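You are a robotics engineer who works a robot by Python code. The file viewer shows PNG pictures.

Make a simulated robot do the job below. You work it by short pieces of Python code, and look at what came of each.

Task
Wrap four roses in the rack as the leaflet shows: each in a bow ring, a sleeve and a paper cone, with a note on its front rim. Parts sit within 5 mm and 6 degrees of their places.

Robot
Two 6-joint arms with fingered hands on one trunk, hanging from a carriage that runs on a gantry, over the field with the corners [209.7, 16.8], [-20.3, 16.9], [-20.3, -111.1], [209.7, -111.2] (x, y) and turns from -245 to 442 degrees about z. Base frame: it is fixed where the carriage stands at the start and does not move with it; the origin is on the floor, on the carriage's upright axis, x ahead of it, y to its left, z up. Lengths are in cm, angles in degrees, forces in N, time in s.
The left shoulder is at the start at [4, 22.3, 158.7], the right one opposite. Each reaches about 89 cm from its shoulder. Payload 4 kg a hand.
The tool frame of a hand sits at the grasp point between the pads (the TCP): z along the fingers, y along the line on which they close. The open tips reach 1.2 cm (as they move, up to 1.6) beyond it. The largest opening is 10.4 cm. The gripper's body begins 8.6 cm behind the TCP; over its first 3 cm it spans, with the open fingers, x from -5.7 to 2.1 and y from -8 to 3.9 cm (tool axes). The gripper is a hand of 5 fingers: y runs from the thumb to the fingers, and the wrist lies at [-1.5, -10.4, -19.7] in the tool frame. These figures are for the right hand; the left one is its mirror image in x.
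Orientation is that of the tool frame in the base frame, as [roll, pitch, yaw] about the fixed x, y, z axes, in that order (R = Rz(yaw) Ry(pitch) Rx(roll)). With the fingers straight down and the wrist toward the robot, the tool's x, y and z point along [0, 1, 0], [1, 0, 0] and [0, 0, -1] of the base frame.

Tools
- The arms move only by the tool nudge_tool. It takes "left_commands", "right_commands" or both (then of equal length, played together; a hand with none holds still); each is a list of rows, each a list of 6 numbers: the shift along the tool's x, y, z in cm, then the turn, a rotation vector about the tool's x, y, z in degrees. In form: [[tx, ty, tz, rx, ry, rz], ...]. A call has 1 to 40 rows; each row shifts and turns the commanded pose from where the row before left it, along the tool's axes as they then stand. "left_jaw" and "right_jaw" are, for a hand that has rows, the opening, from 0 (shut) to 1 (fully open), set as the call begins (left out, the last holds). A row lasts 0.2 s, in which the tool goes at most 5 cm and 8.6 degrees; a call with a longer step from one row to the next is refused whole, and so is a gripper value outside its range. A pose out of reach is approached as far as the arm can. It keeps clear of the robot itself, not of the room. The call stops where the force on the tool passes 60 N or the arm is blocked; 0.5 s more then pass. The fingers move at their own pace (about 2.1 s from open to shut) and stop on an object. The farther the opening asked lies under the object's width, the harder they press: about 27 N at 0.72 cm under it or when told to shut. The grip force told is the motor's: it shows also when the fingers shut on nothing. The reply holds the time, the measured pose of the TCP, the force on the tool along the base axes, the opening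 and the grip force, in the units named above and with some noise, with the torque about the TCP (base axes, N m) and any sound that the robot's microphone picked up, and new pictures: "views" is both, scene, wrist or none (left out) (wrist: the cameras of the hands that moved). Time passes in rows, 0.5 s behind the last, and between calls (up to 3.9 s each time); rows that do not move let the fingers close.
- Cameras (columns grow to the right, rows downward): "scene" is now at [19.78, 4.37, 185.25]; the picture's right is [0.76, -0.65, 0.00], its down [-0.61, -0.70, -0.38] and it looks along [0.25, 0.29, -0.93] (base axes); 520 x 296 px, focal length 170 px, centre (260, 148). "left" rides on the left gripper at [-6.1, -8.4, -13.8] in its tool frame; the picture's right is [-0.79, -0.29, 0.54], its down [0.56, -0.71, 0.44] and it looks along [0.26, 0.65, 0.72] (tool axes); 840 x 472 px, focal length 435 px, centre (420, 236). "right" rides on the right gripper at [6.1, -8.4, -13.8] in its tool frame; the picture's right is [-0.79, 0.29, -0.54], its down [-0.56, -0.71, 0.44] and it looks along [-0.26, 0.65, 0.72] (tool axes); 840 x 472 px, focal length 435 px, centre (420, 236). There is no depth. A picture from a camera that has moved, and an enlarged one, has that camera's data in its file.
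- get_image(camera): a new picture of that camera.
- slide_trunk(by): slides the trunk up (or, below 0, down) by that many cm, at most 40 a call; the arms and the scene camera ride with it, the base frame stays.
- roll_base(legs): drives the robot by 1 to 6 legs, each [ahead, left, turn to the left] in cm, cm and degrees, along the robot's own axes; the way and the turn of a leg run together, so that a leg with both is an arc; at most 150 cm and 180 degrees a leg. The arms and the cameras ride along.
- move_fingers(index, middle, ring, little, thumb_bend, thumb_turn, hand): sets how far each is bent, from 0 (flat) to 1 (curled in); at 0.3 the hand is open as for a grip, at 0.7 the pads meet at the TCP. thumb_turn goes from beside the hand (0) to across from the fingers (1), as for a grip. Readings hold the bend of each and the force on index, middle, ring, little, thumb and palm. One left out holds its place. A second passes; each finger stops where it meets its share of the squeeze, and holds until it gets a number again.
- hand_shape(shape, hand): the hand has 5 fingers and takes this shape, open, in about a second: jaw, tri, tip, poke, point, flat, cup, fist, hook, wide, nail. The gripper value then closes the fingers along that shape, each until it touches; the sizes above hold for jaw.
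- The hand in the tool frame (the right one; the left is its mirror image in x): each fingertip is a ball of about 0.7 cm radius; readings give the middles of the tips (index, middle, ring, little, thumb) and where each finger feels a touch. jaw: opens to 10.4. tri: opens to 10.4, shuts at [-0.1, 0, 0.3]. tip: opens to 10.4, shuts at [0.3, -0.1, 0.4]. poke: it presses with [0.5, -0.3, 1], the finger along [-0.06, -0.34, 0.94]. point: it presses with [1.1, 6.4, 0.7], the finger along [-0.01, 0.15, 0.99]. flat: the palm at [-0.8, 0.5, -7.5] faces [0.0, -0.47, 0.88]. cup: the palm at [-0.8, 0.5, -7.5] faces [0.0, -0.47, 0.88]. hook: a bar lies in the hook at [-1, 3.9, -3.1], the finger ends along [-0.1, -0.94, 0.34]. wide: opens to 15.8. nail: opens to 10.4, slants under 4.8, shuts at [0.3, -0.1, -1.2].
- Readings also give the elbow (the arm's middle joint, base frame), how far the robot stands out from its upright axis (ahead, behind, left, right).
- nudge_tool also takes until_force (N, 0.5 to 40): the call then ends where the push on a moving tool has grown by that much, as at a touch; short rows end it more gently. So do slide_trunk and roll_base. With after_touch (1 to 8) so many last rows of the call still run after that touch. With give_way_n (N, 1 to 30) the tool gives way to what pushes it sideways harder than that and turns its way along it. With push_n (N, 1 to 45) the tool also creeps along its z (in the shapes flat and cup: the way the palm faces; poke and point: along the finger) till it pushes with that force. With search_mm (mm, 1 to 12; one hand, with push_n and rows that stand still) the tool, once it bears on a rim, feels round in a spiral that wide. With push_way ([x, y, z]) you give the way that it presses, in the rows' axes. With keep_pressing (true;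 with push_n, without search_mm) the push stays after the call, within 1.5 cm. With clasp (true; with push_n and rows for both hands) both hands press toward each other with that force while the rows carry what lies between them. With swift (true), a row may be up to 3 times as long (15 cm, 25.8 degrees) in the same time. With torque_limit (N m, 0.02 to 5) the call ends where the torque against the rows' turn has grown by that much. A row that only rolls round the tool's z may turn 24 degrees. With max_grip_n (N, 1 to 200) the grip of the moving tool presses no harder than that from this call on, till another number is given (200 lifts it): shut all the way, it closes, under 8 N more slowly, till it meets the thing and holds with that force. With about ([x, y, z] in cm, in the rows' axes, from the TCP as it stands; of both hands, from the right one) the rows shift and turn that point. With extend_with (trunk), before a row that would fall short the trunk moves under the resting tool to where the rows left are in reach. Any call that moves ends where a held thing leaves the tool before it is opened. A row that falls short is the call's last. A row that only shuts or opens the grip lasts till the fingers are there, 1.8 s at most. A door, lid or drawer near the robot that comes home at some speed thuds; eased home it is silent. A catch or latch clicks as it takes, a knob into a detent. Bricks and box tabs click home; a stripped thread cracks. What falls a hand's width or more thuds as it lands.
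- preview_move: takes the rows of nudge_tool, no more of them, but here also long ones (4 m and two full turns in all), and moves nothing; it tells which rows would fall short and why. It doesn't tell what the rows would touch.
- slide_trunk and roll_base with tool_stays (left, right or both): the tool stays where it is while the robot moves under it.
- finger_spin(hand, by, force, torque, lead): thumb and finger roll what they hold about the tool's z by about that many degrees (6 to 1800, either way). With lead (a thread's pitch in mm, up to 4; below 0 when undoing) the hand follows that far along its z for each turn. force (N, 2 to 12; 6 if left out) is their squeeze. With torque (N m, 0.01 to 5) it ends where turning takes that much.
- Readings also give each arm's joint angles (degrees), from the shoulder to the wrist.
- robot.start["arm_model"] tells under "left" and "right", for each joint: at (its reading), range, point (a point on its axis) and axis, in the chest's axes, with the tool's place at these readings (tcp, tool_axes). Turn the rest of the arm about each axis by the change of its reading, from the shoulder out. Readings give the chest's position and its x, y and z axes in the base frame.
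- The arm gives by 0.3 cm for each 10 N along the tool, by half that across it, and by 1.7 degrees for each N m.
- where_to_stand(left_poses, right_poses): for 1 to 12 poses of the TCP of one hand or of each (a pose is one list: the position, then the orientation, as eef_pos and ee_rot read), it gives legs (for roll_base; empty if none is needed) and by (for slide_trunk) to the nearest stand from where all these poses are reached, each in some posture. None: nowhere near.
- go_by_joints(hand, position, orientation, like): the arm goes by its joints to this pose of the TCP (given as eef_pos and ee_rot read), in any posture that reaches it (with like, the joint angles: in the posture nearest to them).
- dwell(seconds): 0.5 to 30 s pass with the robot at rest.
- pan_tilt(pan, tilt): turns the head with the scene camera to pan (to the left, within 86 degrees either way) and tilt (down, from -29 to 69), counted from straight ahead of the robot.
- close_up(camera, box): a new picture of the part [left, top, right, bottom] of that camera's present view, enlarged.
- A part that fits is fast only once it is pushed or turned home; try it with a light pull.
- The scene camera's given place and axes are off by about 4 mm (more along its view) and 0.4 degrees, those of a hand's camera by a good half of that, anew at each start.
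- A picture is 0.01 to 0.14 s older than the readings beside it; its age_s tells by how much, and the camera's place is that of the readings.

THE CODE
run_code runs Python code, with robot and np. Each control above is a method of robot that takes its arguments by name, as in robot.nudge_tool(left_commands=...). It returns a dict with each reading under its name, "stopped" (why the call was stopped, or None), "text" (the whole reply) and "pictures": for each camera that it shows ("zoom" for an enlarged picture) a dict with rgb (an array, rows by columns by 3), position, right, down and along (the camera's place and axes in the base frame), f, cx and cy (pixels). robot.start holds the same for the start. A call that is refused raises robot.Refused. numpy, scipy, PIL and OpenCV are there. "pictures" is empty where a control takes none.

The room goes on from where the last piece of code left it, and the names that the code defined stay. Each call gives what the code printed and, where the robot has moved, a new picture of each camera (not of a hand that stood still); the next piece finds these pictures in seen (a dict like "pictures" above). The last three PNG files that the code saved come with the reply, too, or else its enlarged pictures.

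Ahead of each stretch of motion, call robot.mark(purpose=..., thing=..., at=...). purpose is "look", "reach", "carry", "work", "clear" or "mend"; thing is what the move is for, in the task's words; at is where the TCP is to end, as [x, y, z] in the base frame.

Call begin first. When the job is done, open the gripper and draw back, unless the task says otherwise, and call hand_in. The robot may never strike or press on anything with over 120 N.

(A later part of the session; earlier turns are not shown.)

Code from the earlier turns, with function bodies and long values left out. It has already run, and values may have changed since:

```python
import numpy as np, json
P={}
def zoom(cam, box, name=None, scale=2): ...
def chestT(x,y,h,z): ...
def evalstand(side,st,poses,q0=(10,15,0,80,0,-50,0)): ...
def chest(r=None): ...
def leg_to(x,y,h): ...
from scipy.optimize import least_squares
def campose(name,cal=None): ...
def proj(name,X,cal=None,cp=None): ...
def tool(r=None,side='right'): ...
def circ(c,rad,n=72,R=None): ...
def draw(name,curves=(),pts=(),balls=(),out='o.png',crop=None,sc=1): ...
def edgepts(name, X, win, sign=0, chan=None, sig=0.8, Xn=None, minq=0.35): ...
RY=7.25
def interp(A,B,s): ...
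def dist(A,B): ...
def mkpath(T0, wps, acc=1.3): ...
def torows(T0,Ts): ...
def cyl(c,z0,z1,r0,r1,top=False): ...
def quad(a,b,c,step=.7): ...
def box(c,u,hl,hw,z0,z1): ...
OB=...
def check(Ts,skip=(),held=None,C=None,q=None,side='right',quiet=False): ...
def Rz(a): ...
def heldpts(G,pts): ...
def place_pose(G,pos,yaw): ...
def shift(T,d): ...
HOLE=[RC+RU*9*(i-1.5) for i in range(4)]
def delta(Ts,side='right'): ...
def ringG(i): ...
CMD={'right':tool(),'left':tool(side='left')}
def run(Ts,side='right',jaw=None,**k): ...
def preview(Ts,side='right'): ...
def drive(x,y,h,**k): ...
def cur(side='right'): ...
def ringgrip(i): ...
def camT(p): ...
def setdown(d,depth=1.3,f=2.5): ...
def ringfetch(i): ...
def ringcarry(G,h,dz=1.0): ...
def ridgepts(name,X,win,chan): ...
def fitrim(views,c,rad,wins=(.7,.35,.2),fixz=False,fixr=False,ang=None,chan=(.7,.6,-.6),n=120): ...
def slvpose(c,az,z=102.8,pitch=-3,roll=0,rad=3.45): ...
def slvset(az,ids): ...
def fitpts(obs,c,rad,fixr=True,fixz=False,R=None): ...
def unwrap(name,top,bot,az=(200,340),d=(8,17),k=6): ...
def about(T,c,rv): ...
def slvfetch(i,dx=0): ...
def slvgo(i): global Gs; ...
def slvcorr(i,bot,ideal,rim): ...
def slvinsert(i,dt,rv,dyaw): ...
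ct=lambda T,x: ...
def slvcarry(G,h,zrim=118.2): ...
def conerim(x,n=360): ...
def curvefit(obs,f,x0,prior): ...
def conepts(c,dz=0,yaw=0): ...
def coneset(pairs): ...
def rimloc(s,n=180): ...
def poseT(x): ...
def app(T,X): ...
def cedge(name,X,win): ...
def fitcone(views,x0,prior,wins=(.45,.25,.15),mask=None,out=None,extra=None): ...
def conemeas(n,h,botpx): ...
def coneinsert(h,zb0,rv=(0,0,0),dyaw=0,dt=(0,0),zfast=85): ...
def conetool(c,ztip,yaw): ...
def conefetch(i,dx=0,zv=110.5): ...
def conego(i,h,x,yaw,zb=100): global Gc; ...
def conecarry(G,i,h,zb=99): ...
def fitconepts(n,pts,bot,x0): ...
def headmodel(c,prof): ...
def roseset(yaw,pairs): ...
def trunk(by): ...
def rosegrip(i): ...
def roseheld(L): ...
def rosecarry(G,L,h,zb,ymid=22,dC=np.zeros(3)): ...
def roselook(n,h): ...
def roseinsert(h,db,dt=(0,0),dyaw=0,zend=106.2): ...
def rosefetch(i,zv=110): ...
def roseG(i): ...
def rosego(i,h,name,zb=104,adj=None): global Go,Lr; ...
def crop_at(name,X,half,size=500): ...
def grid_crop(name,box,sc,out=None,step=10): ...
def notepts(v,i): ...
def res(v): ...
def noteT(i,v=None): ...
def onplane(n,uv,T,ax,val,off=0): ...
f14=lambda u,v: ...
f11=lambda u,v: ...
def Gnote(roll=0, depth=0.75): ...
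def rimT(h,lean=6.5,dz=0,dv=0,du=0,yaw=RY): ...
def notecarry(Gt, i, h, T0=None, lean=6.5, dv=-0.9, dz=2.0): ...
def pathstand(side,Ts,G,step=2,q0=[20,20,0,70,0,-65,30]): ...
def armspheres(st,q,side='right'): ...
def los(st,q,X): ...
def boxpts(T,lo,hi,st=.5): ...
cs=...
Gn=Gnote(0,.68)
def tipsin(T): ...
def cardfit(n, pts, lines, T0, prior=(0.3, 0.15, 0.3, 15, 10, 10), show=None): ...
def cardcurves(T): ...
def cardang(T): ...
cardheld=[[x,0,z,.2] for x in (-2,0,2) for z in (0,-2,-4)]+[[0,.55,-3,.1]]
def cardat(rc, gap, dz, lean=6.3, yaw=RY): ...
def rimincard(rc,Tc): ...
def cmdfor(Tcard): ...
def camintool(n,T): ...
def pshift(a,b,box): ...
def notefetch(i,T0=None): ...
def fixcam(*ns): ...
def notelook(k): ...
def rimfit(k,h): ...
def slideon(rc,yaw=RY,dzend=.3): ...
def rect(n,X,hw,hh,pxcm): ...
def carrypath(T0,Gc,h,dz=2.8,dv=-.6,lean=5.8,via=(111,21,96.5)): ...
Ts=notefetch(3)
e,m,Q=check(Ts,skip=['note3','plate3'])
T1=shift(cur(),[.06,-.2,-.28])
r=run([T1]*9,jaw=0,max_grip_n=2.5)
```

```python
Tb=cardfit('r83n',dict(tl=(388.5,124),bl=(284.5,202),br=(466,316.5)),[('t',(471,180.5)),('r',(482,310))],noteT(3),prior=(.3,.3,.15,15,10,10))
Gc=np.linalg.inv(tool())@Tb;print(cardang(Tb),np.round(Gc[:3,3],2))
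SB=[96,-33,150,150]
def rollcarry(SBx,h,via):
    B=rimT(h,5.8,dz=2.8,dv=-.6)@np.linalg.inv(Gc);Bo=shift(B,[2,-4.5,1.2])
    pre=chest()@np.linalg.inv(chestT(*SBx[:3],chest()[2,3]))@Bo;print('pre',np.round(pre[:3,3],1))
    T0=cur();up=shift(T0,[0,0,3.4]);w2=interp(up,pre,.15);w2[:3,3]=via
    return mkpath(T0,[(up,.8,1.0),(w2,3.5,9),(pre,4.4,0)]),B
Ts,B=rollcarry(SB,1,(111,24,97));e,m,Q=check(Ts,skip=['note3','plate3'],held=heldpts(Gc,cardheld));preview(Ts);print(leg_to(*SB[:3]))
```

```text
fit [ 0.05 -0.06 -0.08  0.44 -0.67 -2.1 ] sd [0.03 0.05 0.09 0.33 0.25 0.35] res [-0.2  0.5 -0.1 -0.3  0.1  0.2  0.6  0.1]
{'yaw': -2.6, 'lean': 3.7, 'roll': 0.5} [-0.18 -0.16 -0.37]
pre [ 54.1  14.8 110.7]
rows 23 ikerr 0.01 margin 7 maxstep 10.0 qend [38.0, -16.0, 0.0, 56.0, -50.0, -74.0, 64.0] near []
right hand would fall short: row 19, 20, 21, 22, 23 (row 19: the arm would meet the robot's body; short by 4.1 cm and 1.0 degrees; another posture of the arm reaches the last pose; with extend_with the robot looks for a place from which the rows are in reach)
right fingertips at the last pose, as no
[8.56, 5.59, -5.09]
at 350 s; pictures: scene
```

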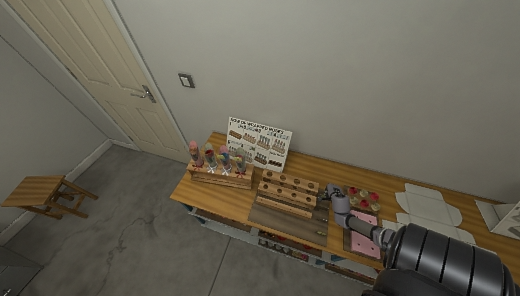

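```python
SB=[96.8,-32.2,155,150]
def rollcarry(SBx,h,via):
    B=rimT(h,5.8,dz=2.8,dv=-.6)@np.linalg.inv(Gc);Bo=shift(B,[7,-2,2.2])
    pre=chest()@np.linalg.inv(chestT(*SBx[:3],chest()[2,3]))@Bo;print('pre',np.round(pre[:3,3],1))
    T0=cur();up=shift(T0,[0,0,3.4]);w2=interp(up,pre,.15);w2[:3,3]=via
    return mkpath(T0,[(up,.8,1.0),(w2,3.5,9),(pre,4.4,0)]),B
Ts,B=rollcarry(SB,1,(111,25,98));e,m,Q=check(Ts,skip=['note3','plate3'],held=heldpts(Gc,cardheld));preview(Ts);print(leg_to(*SB[:3]))
# the poses after the roll, tried in the robot's own frame
Kb=chest()@np.linalg.inv(chestT(*SB[:3],chest()[2,3]))
ext=mkpath(Ts[-1],[(Kb@B,3,0),(Kb@shift(B,[0,.6,-2.8]),3,0)]);check(Ts+ext,skip=list(OB)[1:]);preview(Ts+ext)
```

```text
pre [ 62.6  20.9 111.7]
rows 21 ikerr 0.01 margin 14 maxstep 10.0 qend [30.0, -9.0, 0.0, 75.0, -43.0, -80.0, 57.0] near []
every row is in reach
right fingertips at the last pose, as now bent (base frame): [[61.9, 21.4, 111.4], [63.5, 21.7, 111.4], [65.4, 20.3, 117.5], [67.0, 20.1, 118.1], [62.7, 20.1, 111.4]]
[8.41, 4.14, -0.09]
rows 27 ikerr 0.01 margin 14 maxstep 10.0 qend [44.0, -7.0, 0.0, 41.0, -45.0, -66.0, 72.0] near []
every row is in reach
right fingertips at the last pose, as now bent (base frame): [[54.9, 24.0, 106.4], [56.5, 24.3, 106.4], [58.4, 22.9, 112.5], [60.0, 22.7, 113.1], [55.7, 22.7, 106.4]]
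at 350 s; pictures: scene
```

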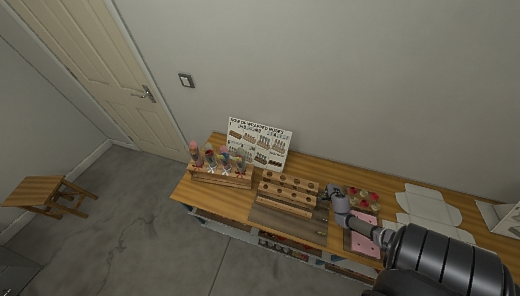

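```python
robot.mark(purpose='carry',thing='note',at=list(np.round((rimT(1)@np.linalg.inv(Gc))[:3,3],1)))
r=run(Ts);del OB['note3'];assert r['right_finger forces'][4]>1.5
r=drive(*SB[:3])
Ts=mkpath(cur(),[(shift(B,[1.5,-.6,1.2]),2.5,1.5),(B,1.5,0)],acc=.9);e,m,Q=check(Ts,held=heldpts(Gc,cardheld));assert e<.05
r=run(Ts);print(r['right_fingertips']);notelook(84)
```

```text
t 354.1 stop None pos [62.62, 21.03, 111.8] rot [174.7, -0.5, -170.4] F [-0.4, 0.0, -0.3] w 0.0 g 2.8 ff [1.4, 0.9, 0.0, 0.1, 2.3, 0.0] chest [106.16, -31.99, 149.94] 155.09
   err [0.05 0.16 0.07] [-0.2 -0.1  0. ]
t 355.5 stop None pos [53.42, 20.8, 111.74] rot [174.7, -0.6, -170.5] F [-0.3, 0.0, 0.3] w 0.0 g 2.3 ff [1.4, 1.2, 0.0, 0.0, 2.5, 0.1] chest [96.72, -32.29, 149.96] 154.98
   err [ 0.19  0.15 -0.01]
rows 6 ikerr 0.01 margin 14 maxstep 7.0 qend [43.0, -8.0, 0.0, 47.0, -44.0, -71.0, 68.0] near [((0.7, 5, 5), ('held', 'rs1'))]
t 357.0 stop None pos [46.35, 22.91, 109.59] rot [174.6, -0.4, -170.4] F [0.5, 0.4, -0.1] w 0.0 g 2.6 ff [1.5, 1.2, 0.1, 0.0, 2.6, 0.1] chest [96.68, -32.28, 149.95] 154.98
   err [0.06 0.19 0.06] [-0.1 -0.2  0.1]
[[0.65, 0.53, 0.44], [-0.99, 0.44, 0.4], [-2.6, -0.63, -5.98], [-4.18, -0.87, -6.6], [-0.12, -0.79, 0.22]]
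at 357 s; pictures: scene, right, left, r84r.png, r84w.png, b.png
```

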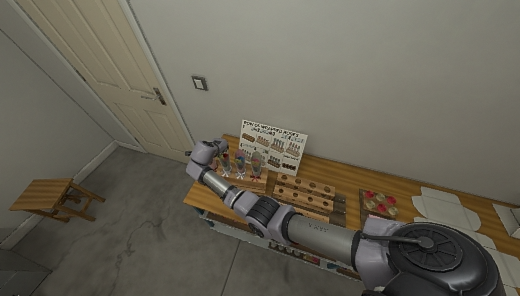

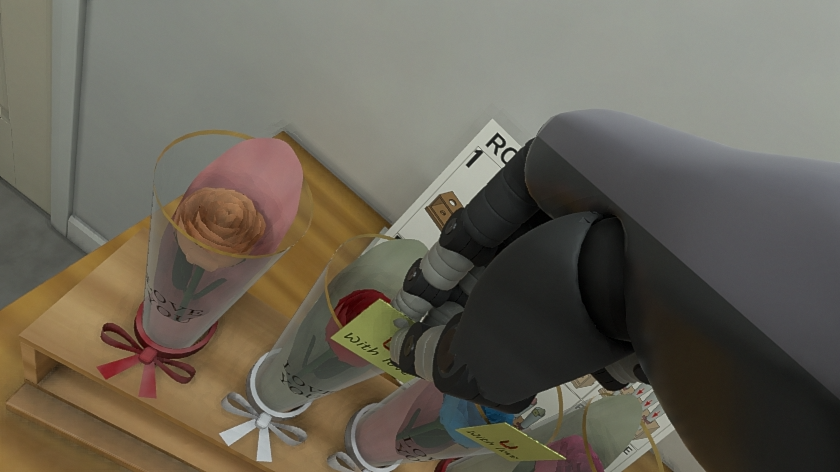

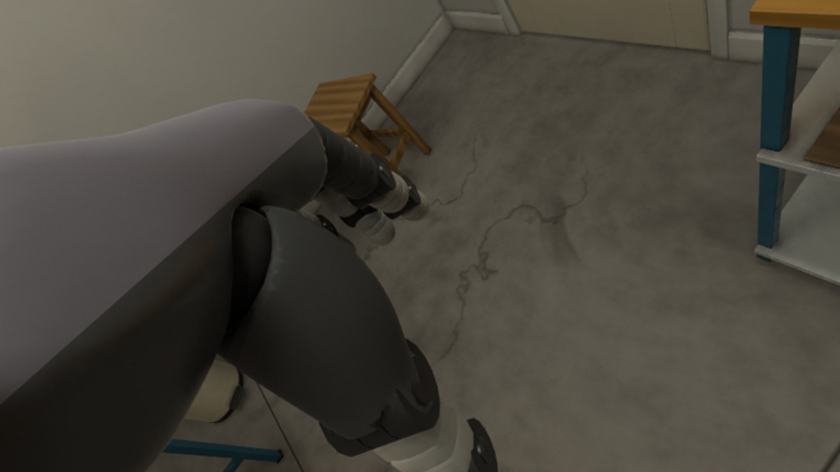

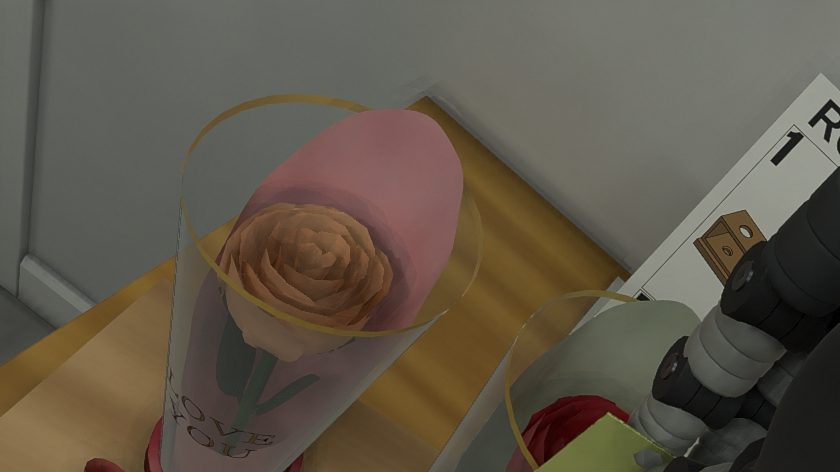

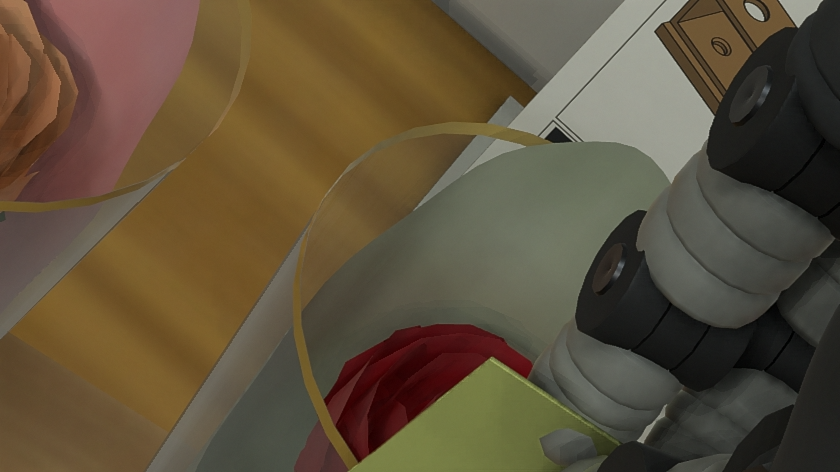

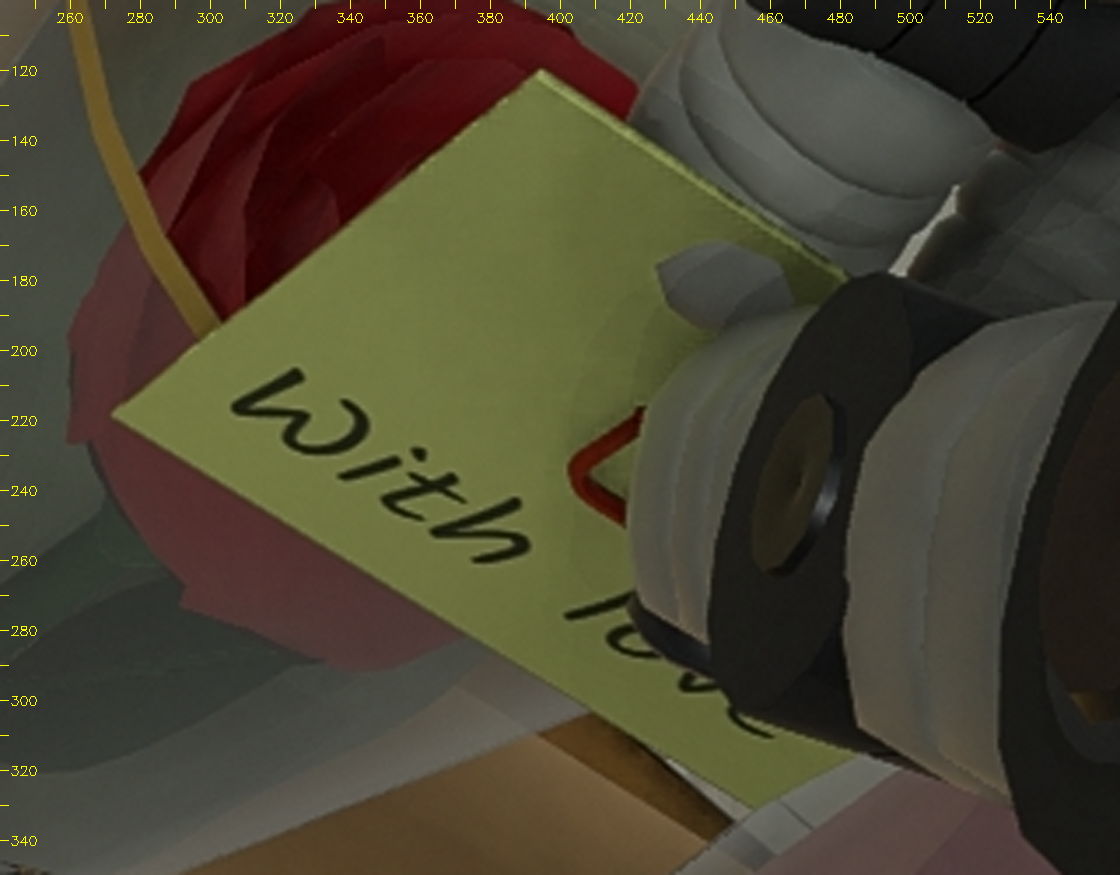

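```python
Tc_=cardfit('r84n',dict(tl=(393.5,122),bl=(271.5,218.5),br=(455,330.5)),[('t',(480,181.5)),('r',(485,316))],tool()@Gc,prior=(.1,.08,.1,10,10,10))
Gc=np.linalg.inv(tool())@Tc_;rc=rimfit(84,1);print(cardang(Tc_),rimincard(rc,Tc_),np.round(Gc[:3,3],2))
print(np.round(fitrim(['r84r'],[*HOLE[0],105.2],3.59,wins=(.4,.25,.15),fixr=True,ang=(120,350),chan=(.5,.5,-1))[:3]-[*HOLE[0],0],2))
draw('r84w',curves=cardcurves(Tc_)+[circ(rc,3.59)],out='a.png')
```

```text
fit [ 0.02  0.   -0.   -6.52  1.81  1.45] sd [0.02 0.04 0.06 0.32 0.24 0.35] res [-0.4  0.7 -0.  -0.4  0.   0.6  0.8 -0.3]
['r84r', 'r84w'] [ 45.82  27.92 104.28   3.59] [101, 108] 0.61
['r84r', 'r84w'] [ 45.84  27.16 105.2    3.59] [101, 108] 0.62
rim [ -0.11   0.9  104.28] [ -0.1    0.13 105.2 ]
{'yaw': 8.9, 'lean': -0.8, 'roll': -1.6} [ 0.01  1.23 -5.04] [-0.23 -0.08 -0.36]
['r84r'] [ 37.05  26.02 105.24   3.59] [107] 0.11
[  0.04   0.14 105.24]
at 357 s; pictures: a.png
```

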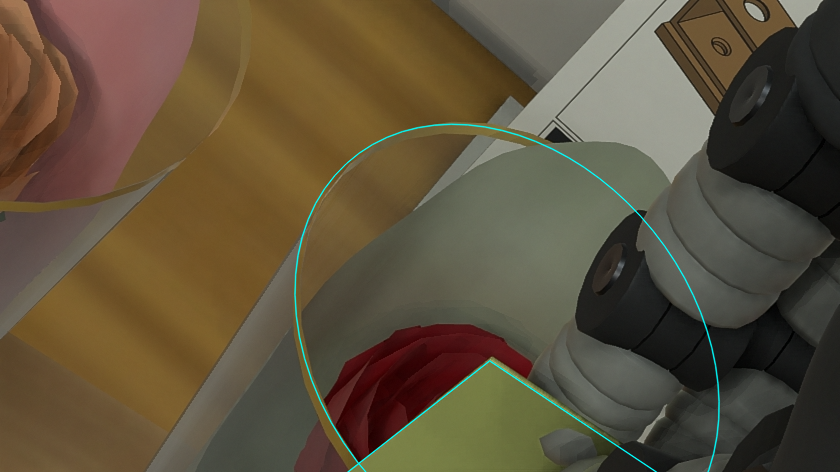

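```python
def rimpts(n,pts,h,z=None):
    a=np.linspace(0,2*np.pi,720)
    def res(x):
        uv=proj(n,np.c_[x[0]+3.59*np.cos(a),x[1]+3.59*np.sin(a),0*a+(x[2] if z is None else z)]);o=[]
        for p in pts:
            j=np.linalg.norm(uv[:-1]-p,axis=1).argmin();d=uv[j+1]-uv[j];d/=np.linalg.norm(d);o.append(d[0]*(p[1]-uv[j,1])-d[1]*(p[0]-uv[j,0]))
        return np.r_[o,(x[2]-105.2)*.01]
    s=least_squares(res,[*HOLE[h],105.2]);x=s.x.copy()
    if z is not None:x[2]=z
    print(np.round(x-[*HOLE[h],0],2),np.round(s.fun,1));return x
def bandpts(n,c,angs,w=.35):
    a=np.radians(angs);C=np.c_[c[0]+3.59*np.cos(a),c[1]+3.59*np.sin(a),0*a+c[2]];px=P[n]['f']/np.linalg.norm(campose(n)[0]-c)
    i,pt,nn=ridgepts(n,C,w*px,(.5,.5,-1));return pt
pts=np.vstack([bandpts('r84w',np.r_[HOLE[1]+[-.1,.1],105.2],np.linspace(*a,7)) for a in ((112,124),(196,234))]);print(np.round(pts).tolist())
xa=rimpts('r84w',pts,1);xb=rimpts('r84w',pts,1,105.22)
draw('r84w',curves=[circ(xb,3.59)],out='a.png',crop=[270,100,620,472],sc=2.5)
print(rimincard(xa,Tc_),rimincard(xb,Tc_))
```

```text
[[552.0, 143.0], [544.0, 142.0], [537.0, 139.0], [530.0, 136.0], [523.0, 134.0], [516.0, 133.0], [509.0, 131.0], [303.0, 225.0], [302.0, 250.0], [298.0, 274.0], [296.0, 300.0], [297.0, 327.0], [301.0, 355.0], [307.0, 384.0]]
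[ -0.08  -0.11 105.47] [ 1.1 -0.  -0.4  0.2  0.  -0.8 -0.5  4.6 -2.2 -1.6 -1.1 -1.2  0.   1.9
  0. ]
[ -0.1    0.11 105.22] [ 1.7  0.4 -0.1  0.4  0.2 -0.8 -0.5  3.5 -3.  -2.1 -1.1 -0.7  0.9  3.2
  0. ]
[-0.08  0.6  -4.31] [-0.06  0.83 -4.56]
at 357 s; pictures: a.png
```

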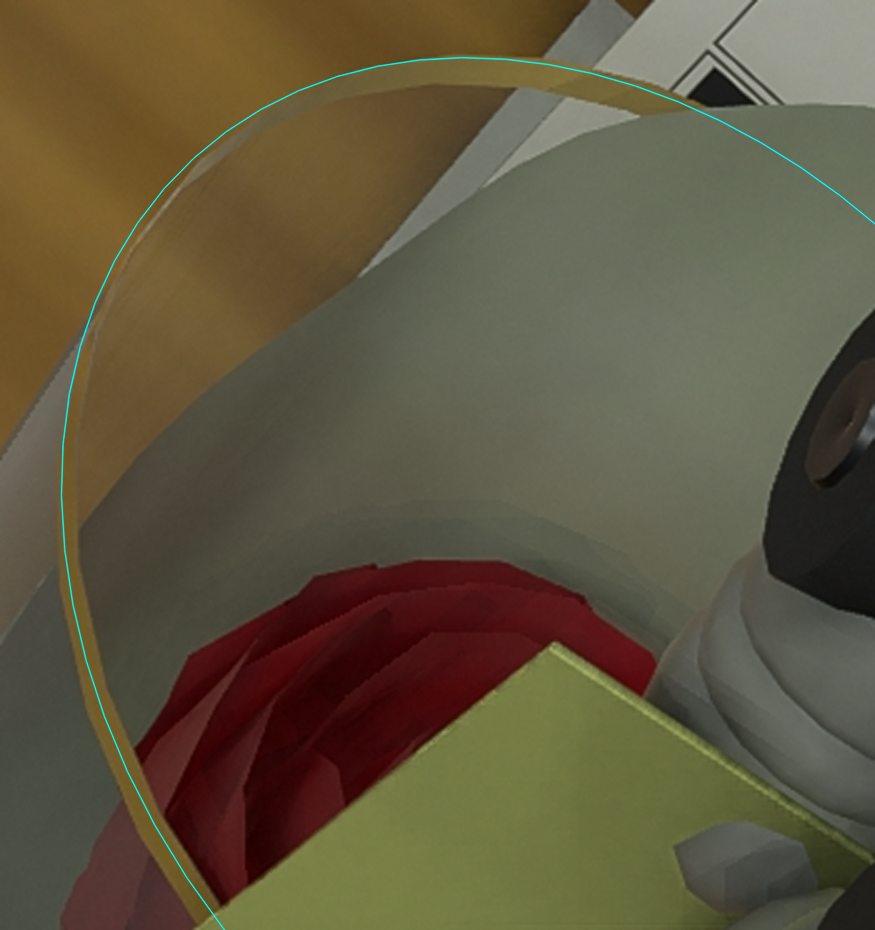

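```python
pts=np.array([(640,100),(560,79),(470,69),(400,75),(330,92),(72,440),(68,520),(73,600),(95,700),(138,800),(206,910)])/2.5+[270,100]
xa=rimpts('r84w',pts,1);xb=rimpts('r84w',pts,1,105.22)
draw('r84w',curves=[circ(xb,3.59)],out='a.png',crop=[270,100,620,472],sc=2.5)
print(rimincard(xa,Tc_),rimincard(xb,Tc_))
```

```text
[ -0.03   0.1  105.17] [-0.5 -0.3  0.5  0.3  0.4 -1.1 -0.7  0.5  1.3  0.3 -0.7 -0. ]
[ -0.03   0.06 105.22] [-0.8 -0.4  0.4  0.3  0.5 -0.9 -0.6  0.5  1.3  0.2 -1.   0. ]
[ 0.01  0.81 -4.61] [ 0.    0.76 -4.56]
at 357 s; pictures: a.png
```

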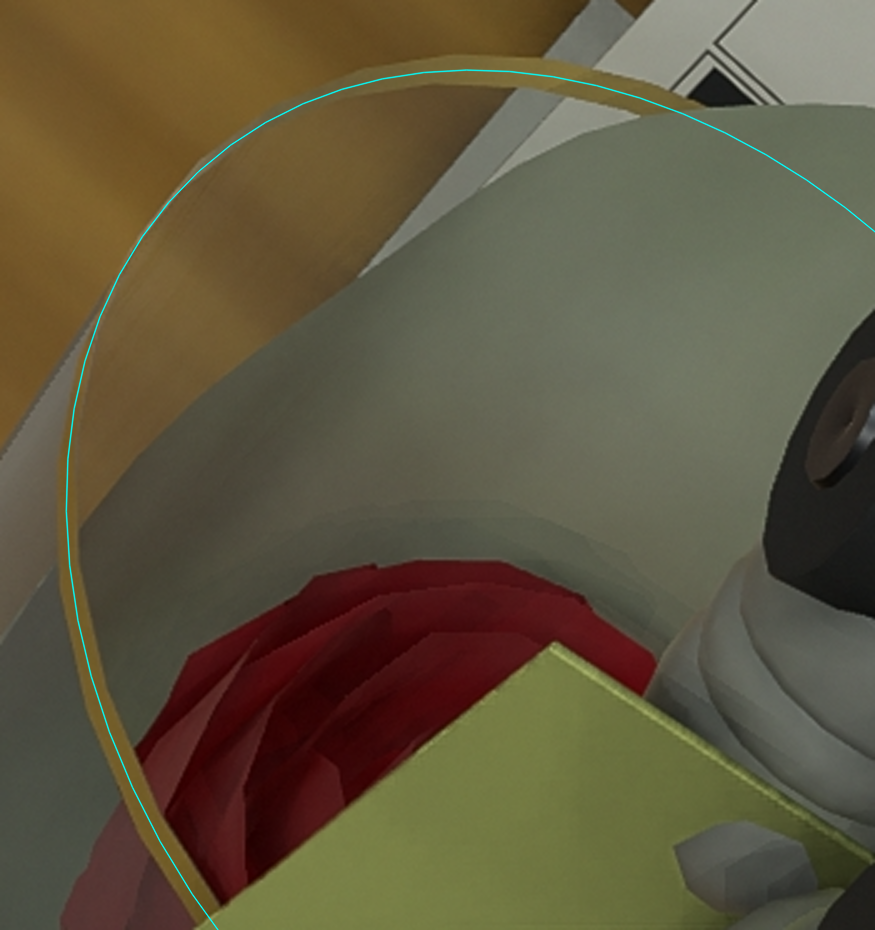

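```python
rc=(xa+xb)/2
def slidepath(rc,yaw=RY,dzend=.2):
    return mkpath(cur(),[(cmdfor(cardat(rc,.33,2.3,5.8,yaw)),.6,.15),(cmdfor(cardat(rc,.09,1.7,5.8,yaw)),.3,.15),(cmdfor(cardat(rc,.05,dzend,5.8,yaw)),.35,0)],acc=.5)
Ts=slidepath(rc,RY-1);e,m,Q=check(Ts,skip=['rs1','rc1'])
tx=robot.preview_move(right_commands=torows(CMD['right'],Ts))['text'];print(tx[:100]);assert 'every row' in tx
r=run(Ts,until_force=1.5);print(r['right_fingertips']);print('pred',rimincard(rc,tool()@Gc),cardang(tool()@Gc));notelook(85)
```

```text
rows 14 ikerr 0.01 margin 14 maxstep 1.0 qend [44.0, -8.0, 0.0, 36.0, -55.0, -66.0, 80.0] near []
every row is in reach
right fingertips at the last pose, as now bent (base frame): [[45.5, 23.8, 106
t 360.3 stop None pos [46.07, 23.36, 106.92] rot [168.2, 1.0, -172.9] F [-0.7, -0.6, -1.3] w 0.0 g 2.4 ff [1.2, 0.9, 0.0, 0.1, 2.2, 0.0] chest [96.68, -32.28, 149.95] 154.98
   err [0.04 0.14 0.05] [-0.3  0.1  0.4]
[[0.6, 0.49, 0.32], [-0.99, 0.44, 0.4], [-2.6, -0.63, -5.98], [-4.18, -0.87, -6.6], [0.0, -0.89, 0.25]]
pred [ 0.1   0.1  -1.94] {'yaw': 6.5, 'lean': 5.6, 'roll': -0.3}
at 360 s; pictures: scene, right, r85r.png, r85w.png, b.png
```

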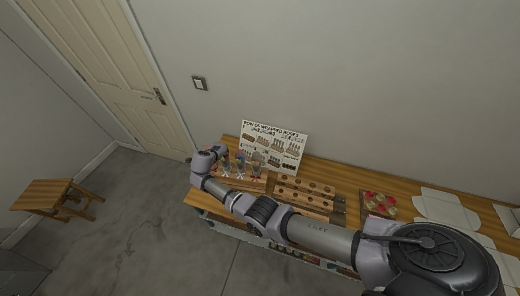

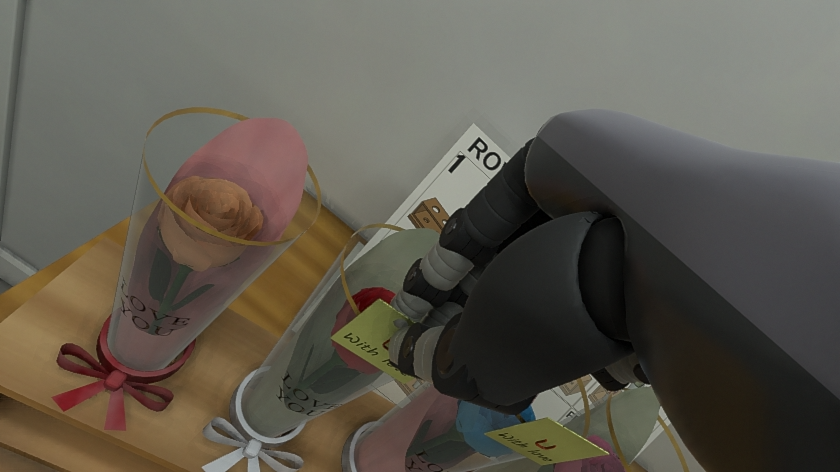

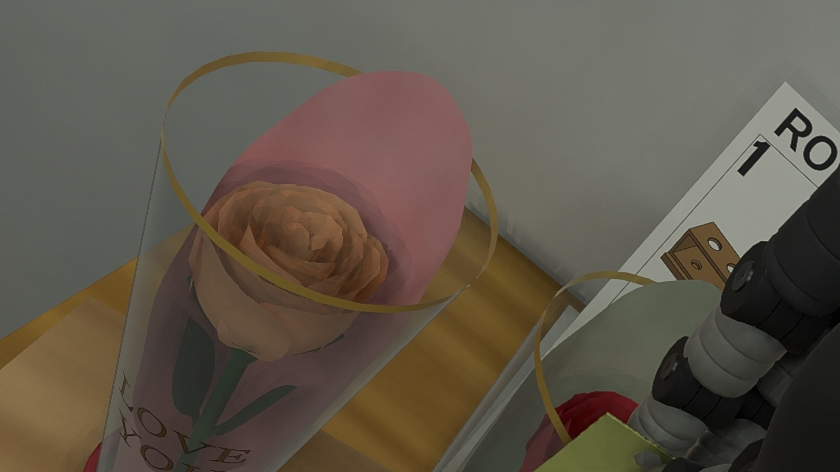

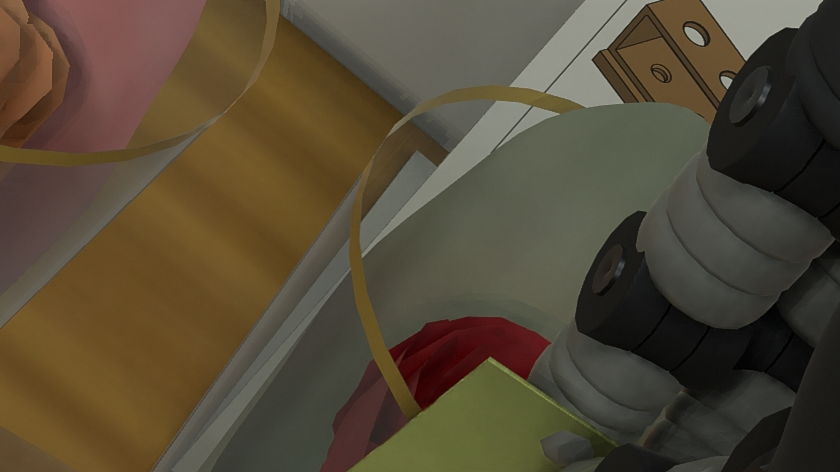

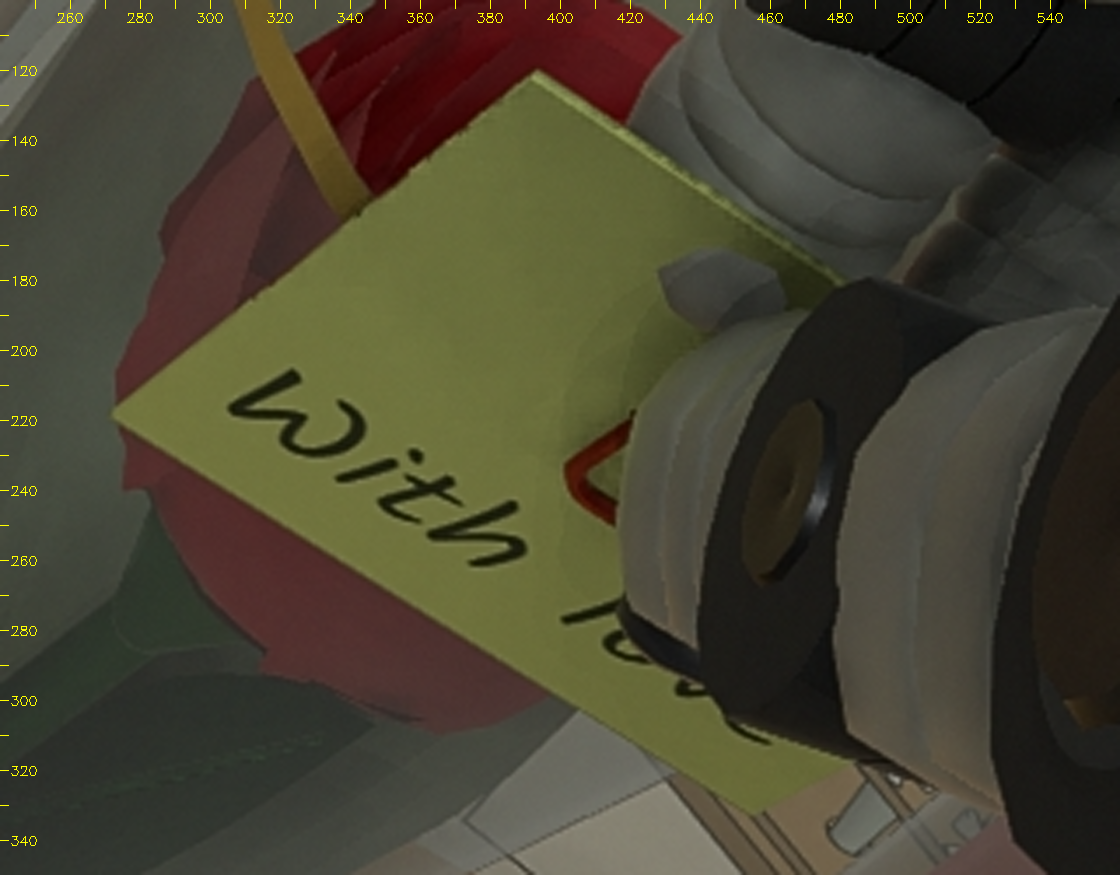

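```python
Tc_=cardfit('r85n',dict(tl=(391.5,122.5),bl=(271.5,218.5),br=(455.5,332.5)),[('t',(479,183)),('r',(485,318))],tool()@Gc,prior=(.1,.05,.05,5,5,5))
Gc=np.linalg.inv(tool())@Tc_;print(cardang(Tc_))
pts=np.array([(575,106),(550,101),(520,95),(490,92),(460,94),(356,230),(355,260),(361,295),(374,338),(392,378),(410,410)],float)
xa=rimpts('r85w',pts,1);xb=rimpts('r85w',pts,1,105.2);print(rimincard(xa,Tc_),rimincard(xb,Tc_))
print(np.round(fitrim(['r85r'],[*HOLE[0],105.2],3.59,wins=(.4,.25,.15),fixr=True,ang=(120,350),chan=(.5,.5,-1))[:3]-[*HOLE[0],0],2))
draw('r85w',curves=[circ(xb,3.59)],out='a.png',crop=[310,60,660,432],sc=2.5)
```

```text
fit [-0.01 -0.02 -0.01  0.28 -0.45 -0.67] sd [0.02 0.03 0.04 0.3  0.23 0.34] res [-0.3  0.5  0.3 -0.2 -0.2  0.4  0.7 -0.3]
{'yaw': 5.8, 'lean': 5.9, 'roll': 0.1}
[ -0.05  -0.24 105.35] [ 2.2 -1.  -1.5 -0.5  0.7 -0.6  1.   0.4  0.  -0.4 -0.3  0. ]
[ -0.06  -0.07 105.2 ] [ 3.1 -0.4 -1.2 -0.5  0.4 -1.4  0.5  0.2  0.2  0.2  0.7  0. ]
[ 0.04 -0.18 -1.74] [ 0.06 -0.03 -1.91]
['r85r'] [ 37.04  25.93 105.17   3.59] [109] 0.41
[  0.04   0.04 105.17]
at 360 s; pictures: a.png
```

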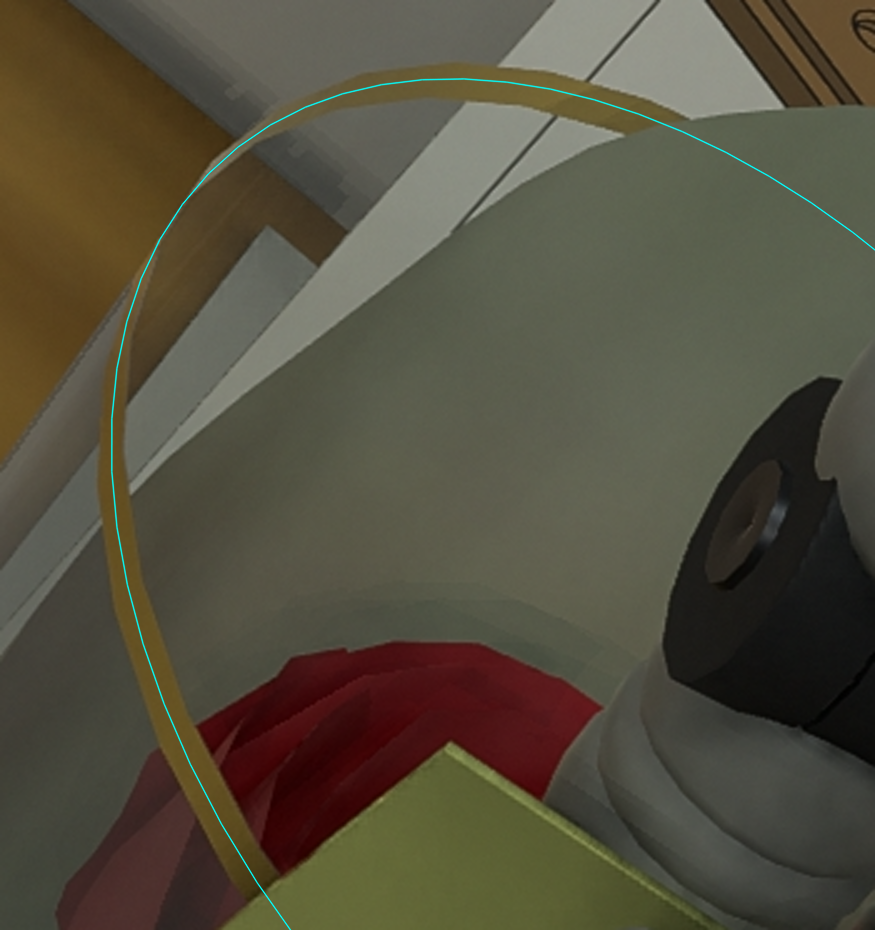

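```python
d=(tool()@Gc)[:3,:3]@np.array([0.03,0,-.22])
robot.mark(purpose='work',thing='note',at=list(np.round(cur()[:3,3]+d,1)))
r=run([shift(cur(),d*k/2) for k in (1,2)],until_force=1.0);print(r['right_fingertips']);notelook(86)
```

```text
t 360.9 stop None pos [46.14, 23.32, 106.72] rot [168.2, 1.0, -172.9] F [-0.3, 0.3, -0.5] w 0.0 g 2.7 ff [1.3, 0.9, 0.0, 0.0, 2.3, 0.1] chest [96.69, -32.28, 149.95] 154.98
   err [0.08 0.08 0.06] [-0.3  0.1  0.4]
[[0.6, 0.49, 0.32], [-0.99, 0.44, 0.4], [-2.6, -0.63, -5.98], [-4.18, -0.87, -6.6], [0.0, -0.89, 0.25]]
at 361 s; pictures: scene, r86r.png, r86w.png, b.png
```

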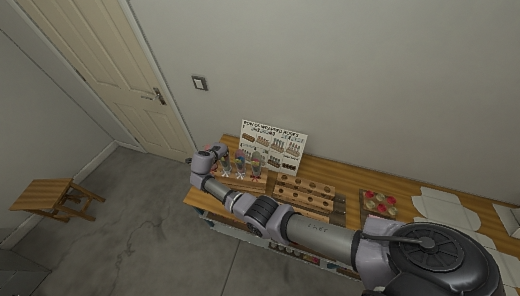

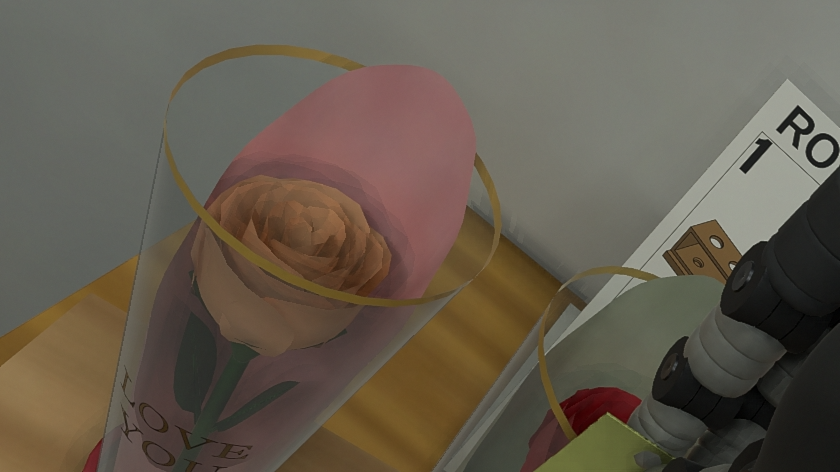

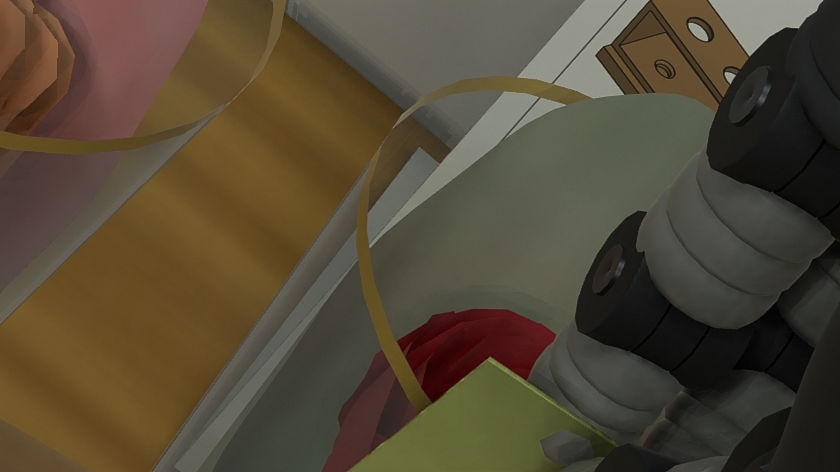

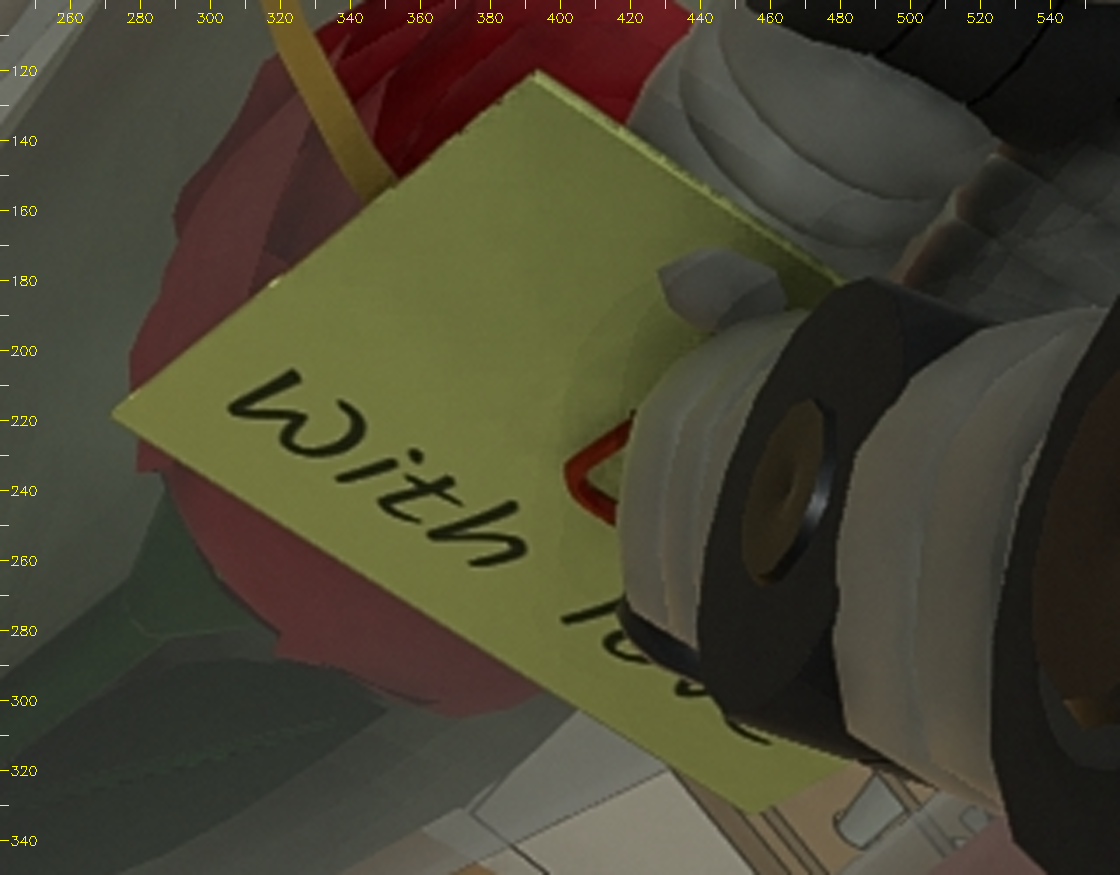

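```python
robot.mark(purpose='clear',thing='note',at=list(np.round(cur()[:3,3],1)))
r=run([cur()]*3,jaw=0.2);notelook(87)
```

```text
t 362.7 stop None pos [46.14, 23.32, 106.72] rot [168.2, 1.0, -172.9] F [-0.5, -0.6, -0.1] w 1.99 g 0.0 ff [0.0, 0.0, 0.1, 0.0, 0.1, 0.0] chest [96.69, -32.28, 149.95] 154.98
   err [0.08 0.08 0.06] [-0.3  0.1  0.4]
at 363 s; pictures: scene, right, r87r.png, r87w.png, b.png
```

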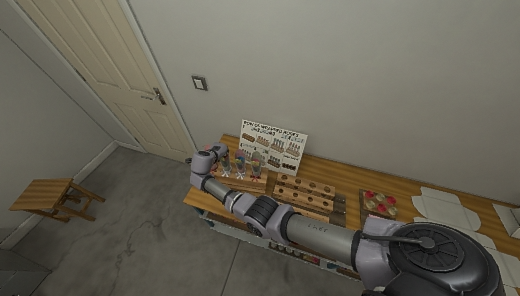

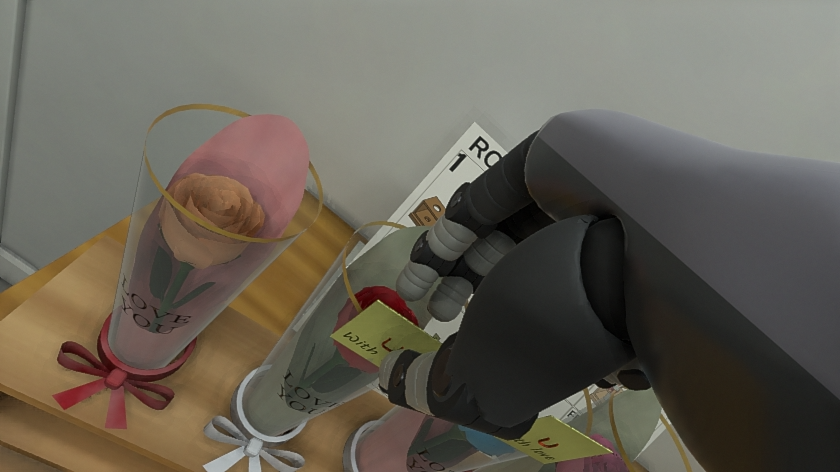

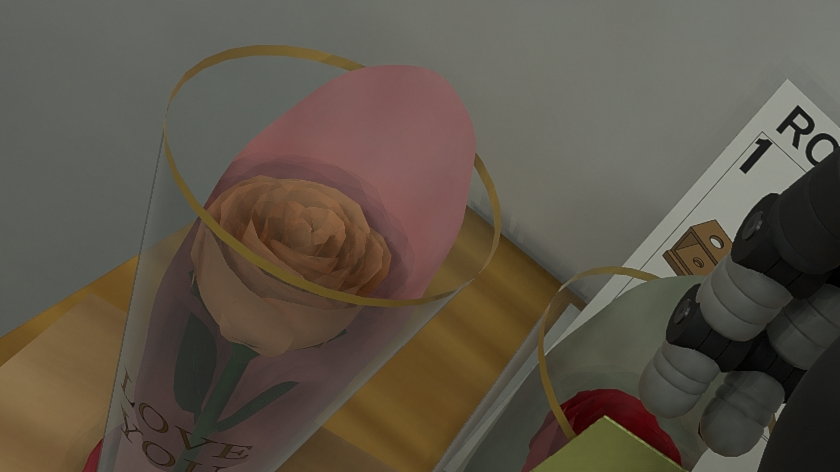

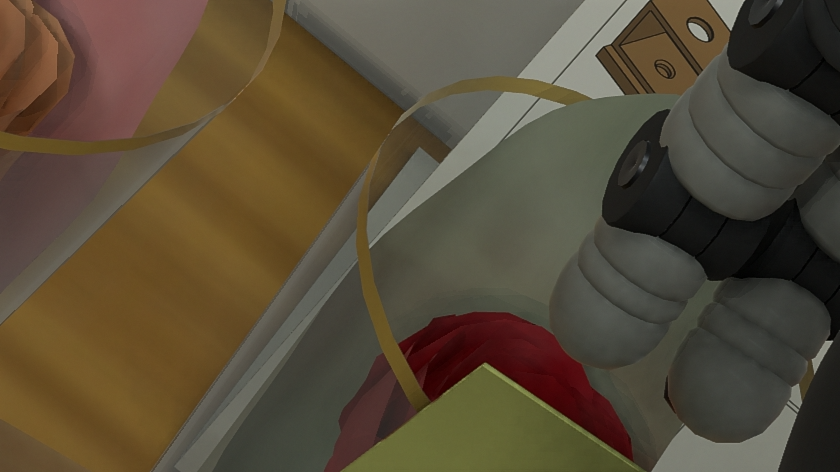

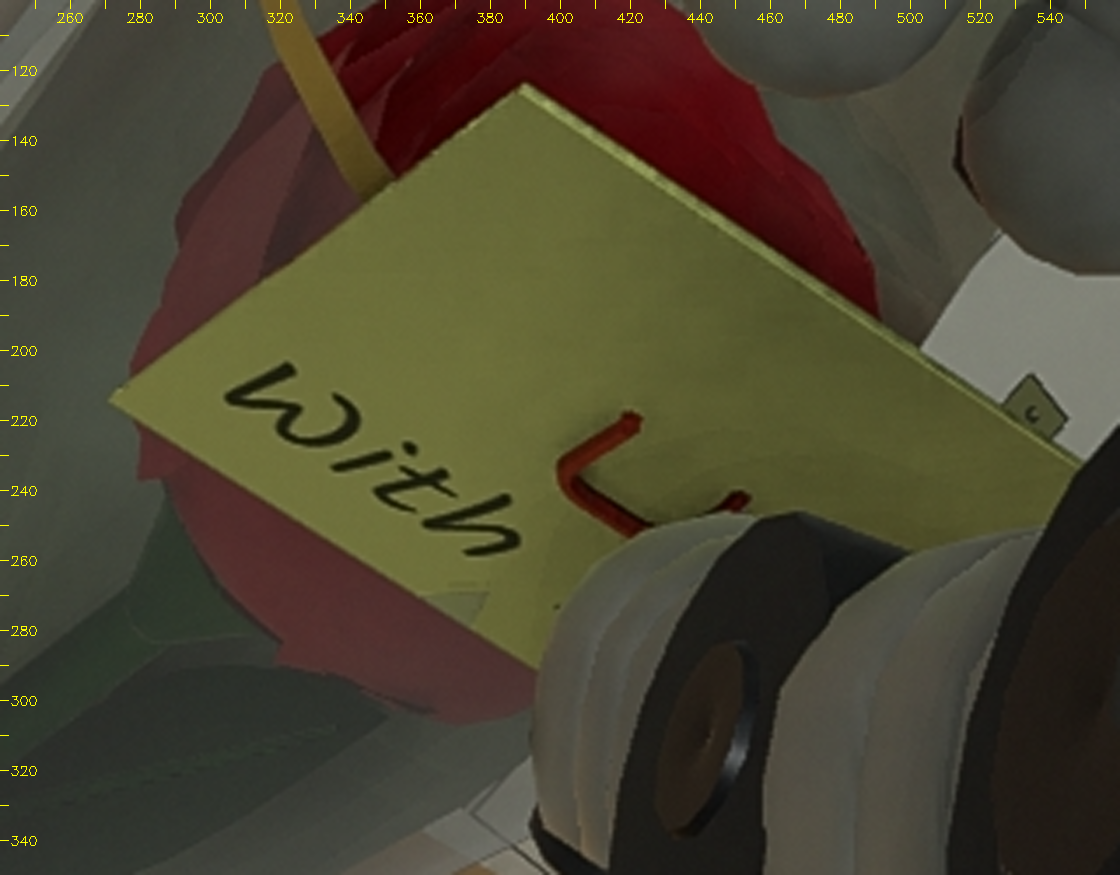

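```python
T87=cardfit('r87n',dict(tl=(388.5,126),bl=(270.5,214.5)),[('t',(546,236)),('b',(393,291))],tool()@Gc,prior=(.2,.2,.08,10,10,10));print(cardang(T87))
OB['hn1']=boxpts(T87,[-2,0,-4],[2,.05,0])
def notefetch(i,via,T0=None):
    T0=cur() if T0 is None else T0
    Tg=shift(noteT(i)@Gn,[0,-.2,-.15]);up=shift(T0,[0,-.2,3.6]);w3=shift(Tg,[0,0,3.8])
    w1=interp(up,w3,.15);w1[:3,3]=up[:3,3]+[10,-1,1.5]
    w2=interp(up,w3,.85);w2[:3,3]=via
    return mkpath(T0,[(up,1.3,.9),(w1,3.5,4),(w2,4.4,7),(w3,3.5,2),(Tg,.9,0)])
for via in ((100,19,93),(90,20,102)):
    Ts=notefetch(0,via);e,m,Q=check(Ts,skip=['note0','plate0']);print(np.round(Q.min(0)),np.round(Q.max(0)));preview(Ts)
```

```text
fit [-0.03 -0.08 -0.01  2.13  0.43 -0.44] sd [0.03 0.06 0.08 0.33 0.33 0.43] res [-0.3  0.6  0.4 -0.8  0.8 -0.9]
{'yaw': 5.4, 'lean': 8.0, 'roll': -0.4}
rows 26 ikerr 0.0 margin 7 maxstep 11.0 qend [-54.0, 17.0, 0.0, 78.0, -65.0, -33.0, 139.0] near []
[-59.  -9.   0.  37. -65. -80.  58.] [ 44.  23.   0. 111. -29. -33. 139.]
every row is in reach
right fingertips at the last pose, as now bent (base frame): [[114.4, 12.0, 82.1], [116.1, 12.1, 82.1], [117.7, 9.3, 88.0], [119.3, 9.0, 88.6], [115.0, 8.4, 82.0]]
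rows 27 ikerr 0.0 margin 7 maxstep 11.0 qend [-54.0, 17.0, 0.0, 78.0, -65.0, -33.0, 139.0] near []
[-59.  -9.   0.  37. -65. -84.  57.] [ 44.  21.   0. 120. -25. -33. 139.]
every row is in reach
right fingertips at the last pose, as now bent (base frame): [[114.4, 12.0, 82.1], [116.1, 12.1, 82.1], [117.7, 9.3, 88.0], [119.3, 9.0, 88.6], [115.1, 8.4, 82.0]]
at 363 s; pictures: scene
```

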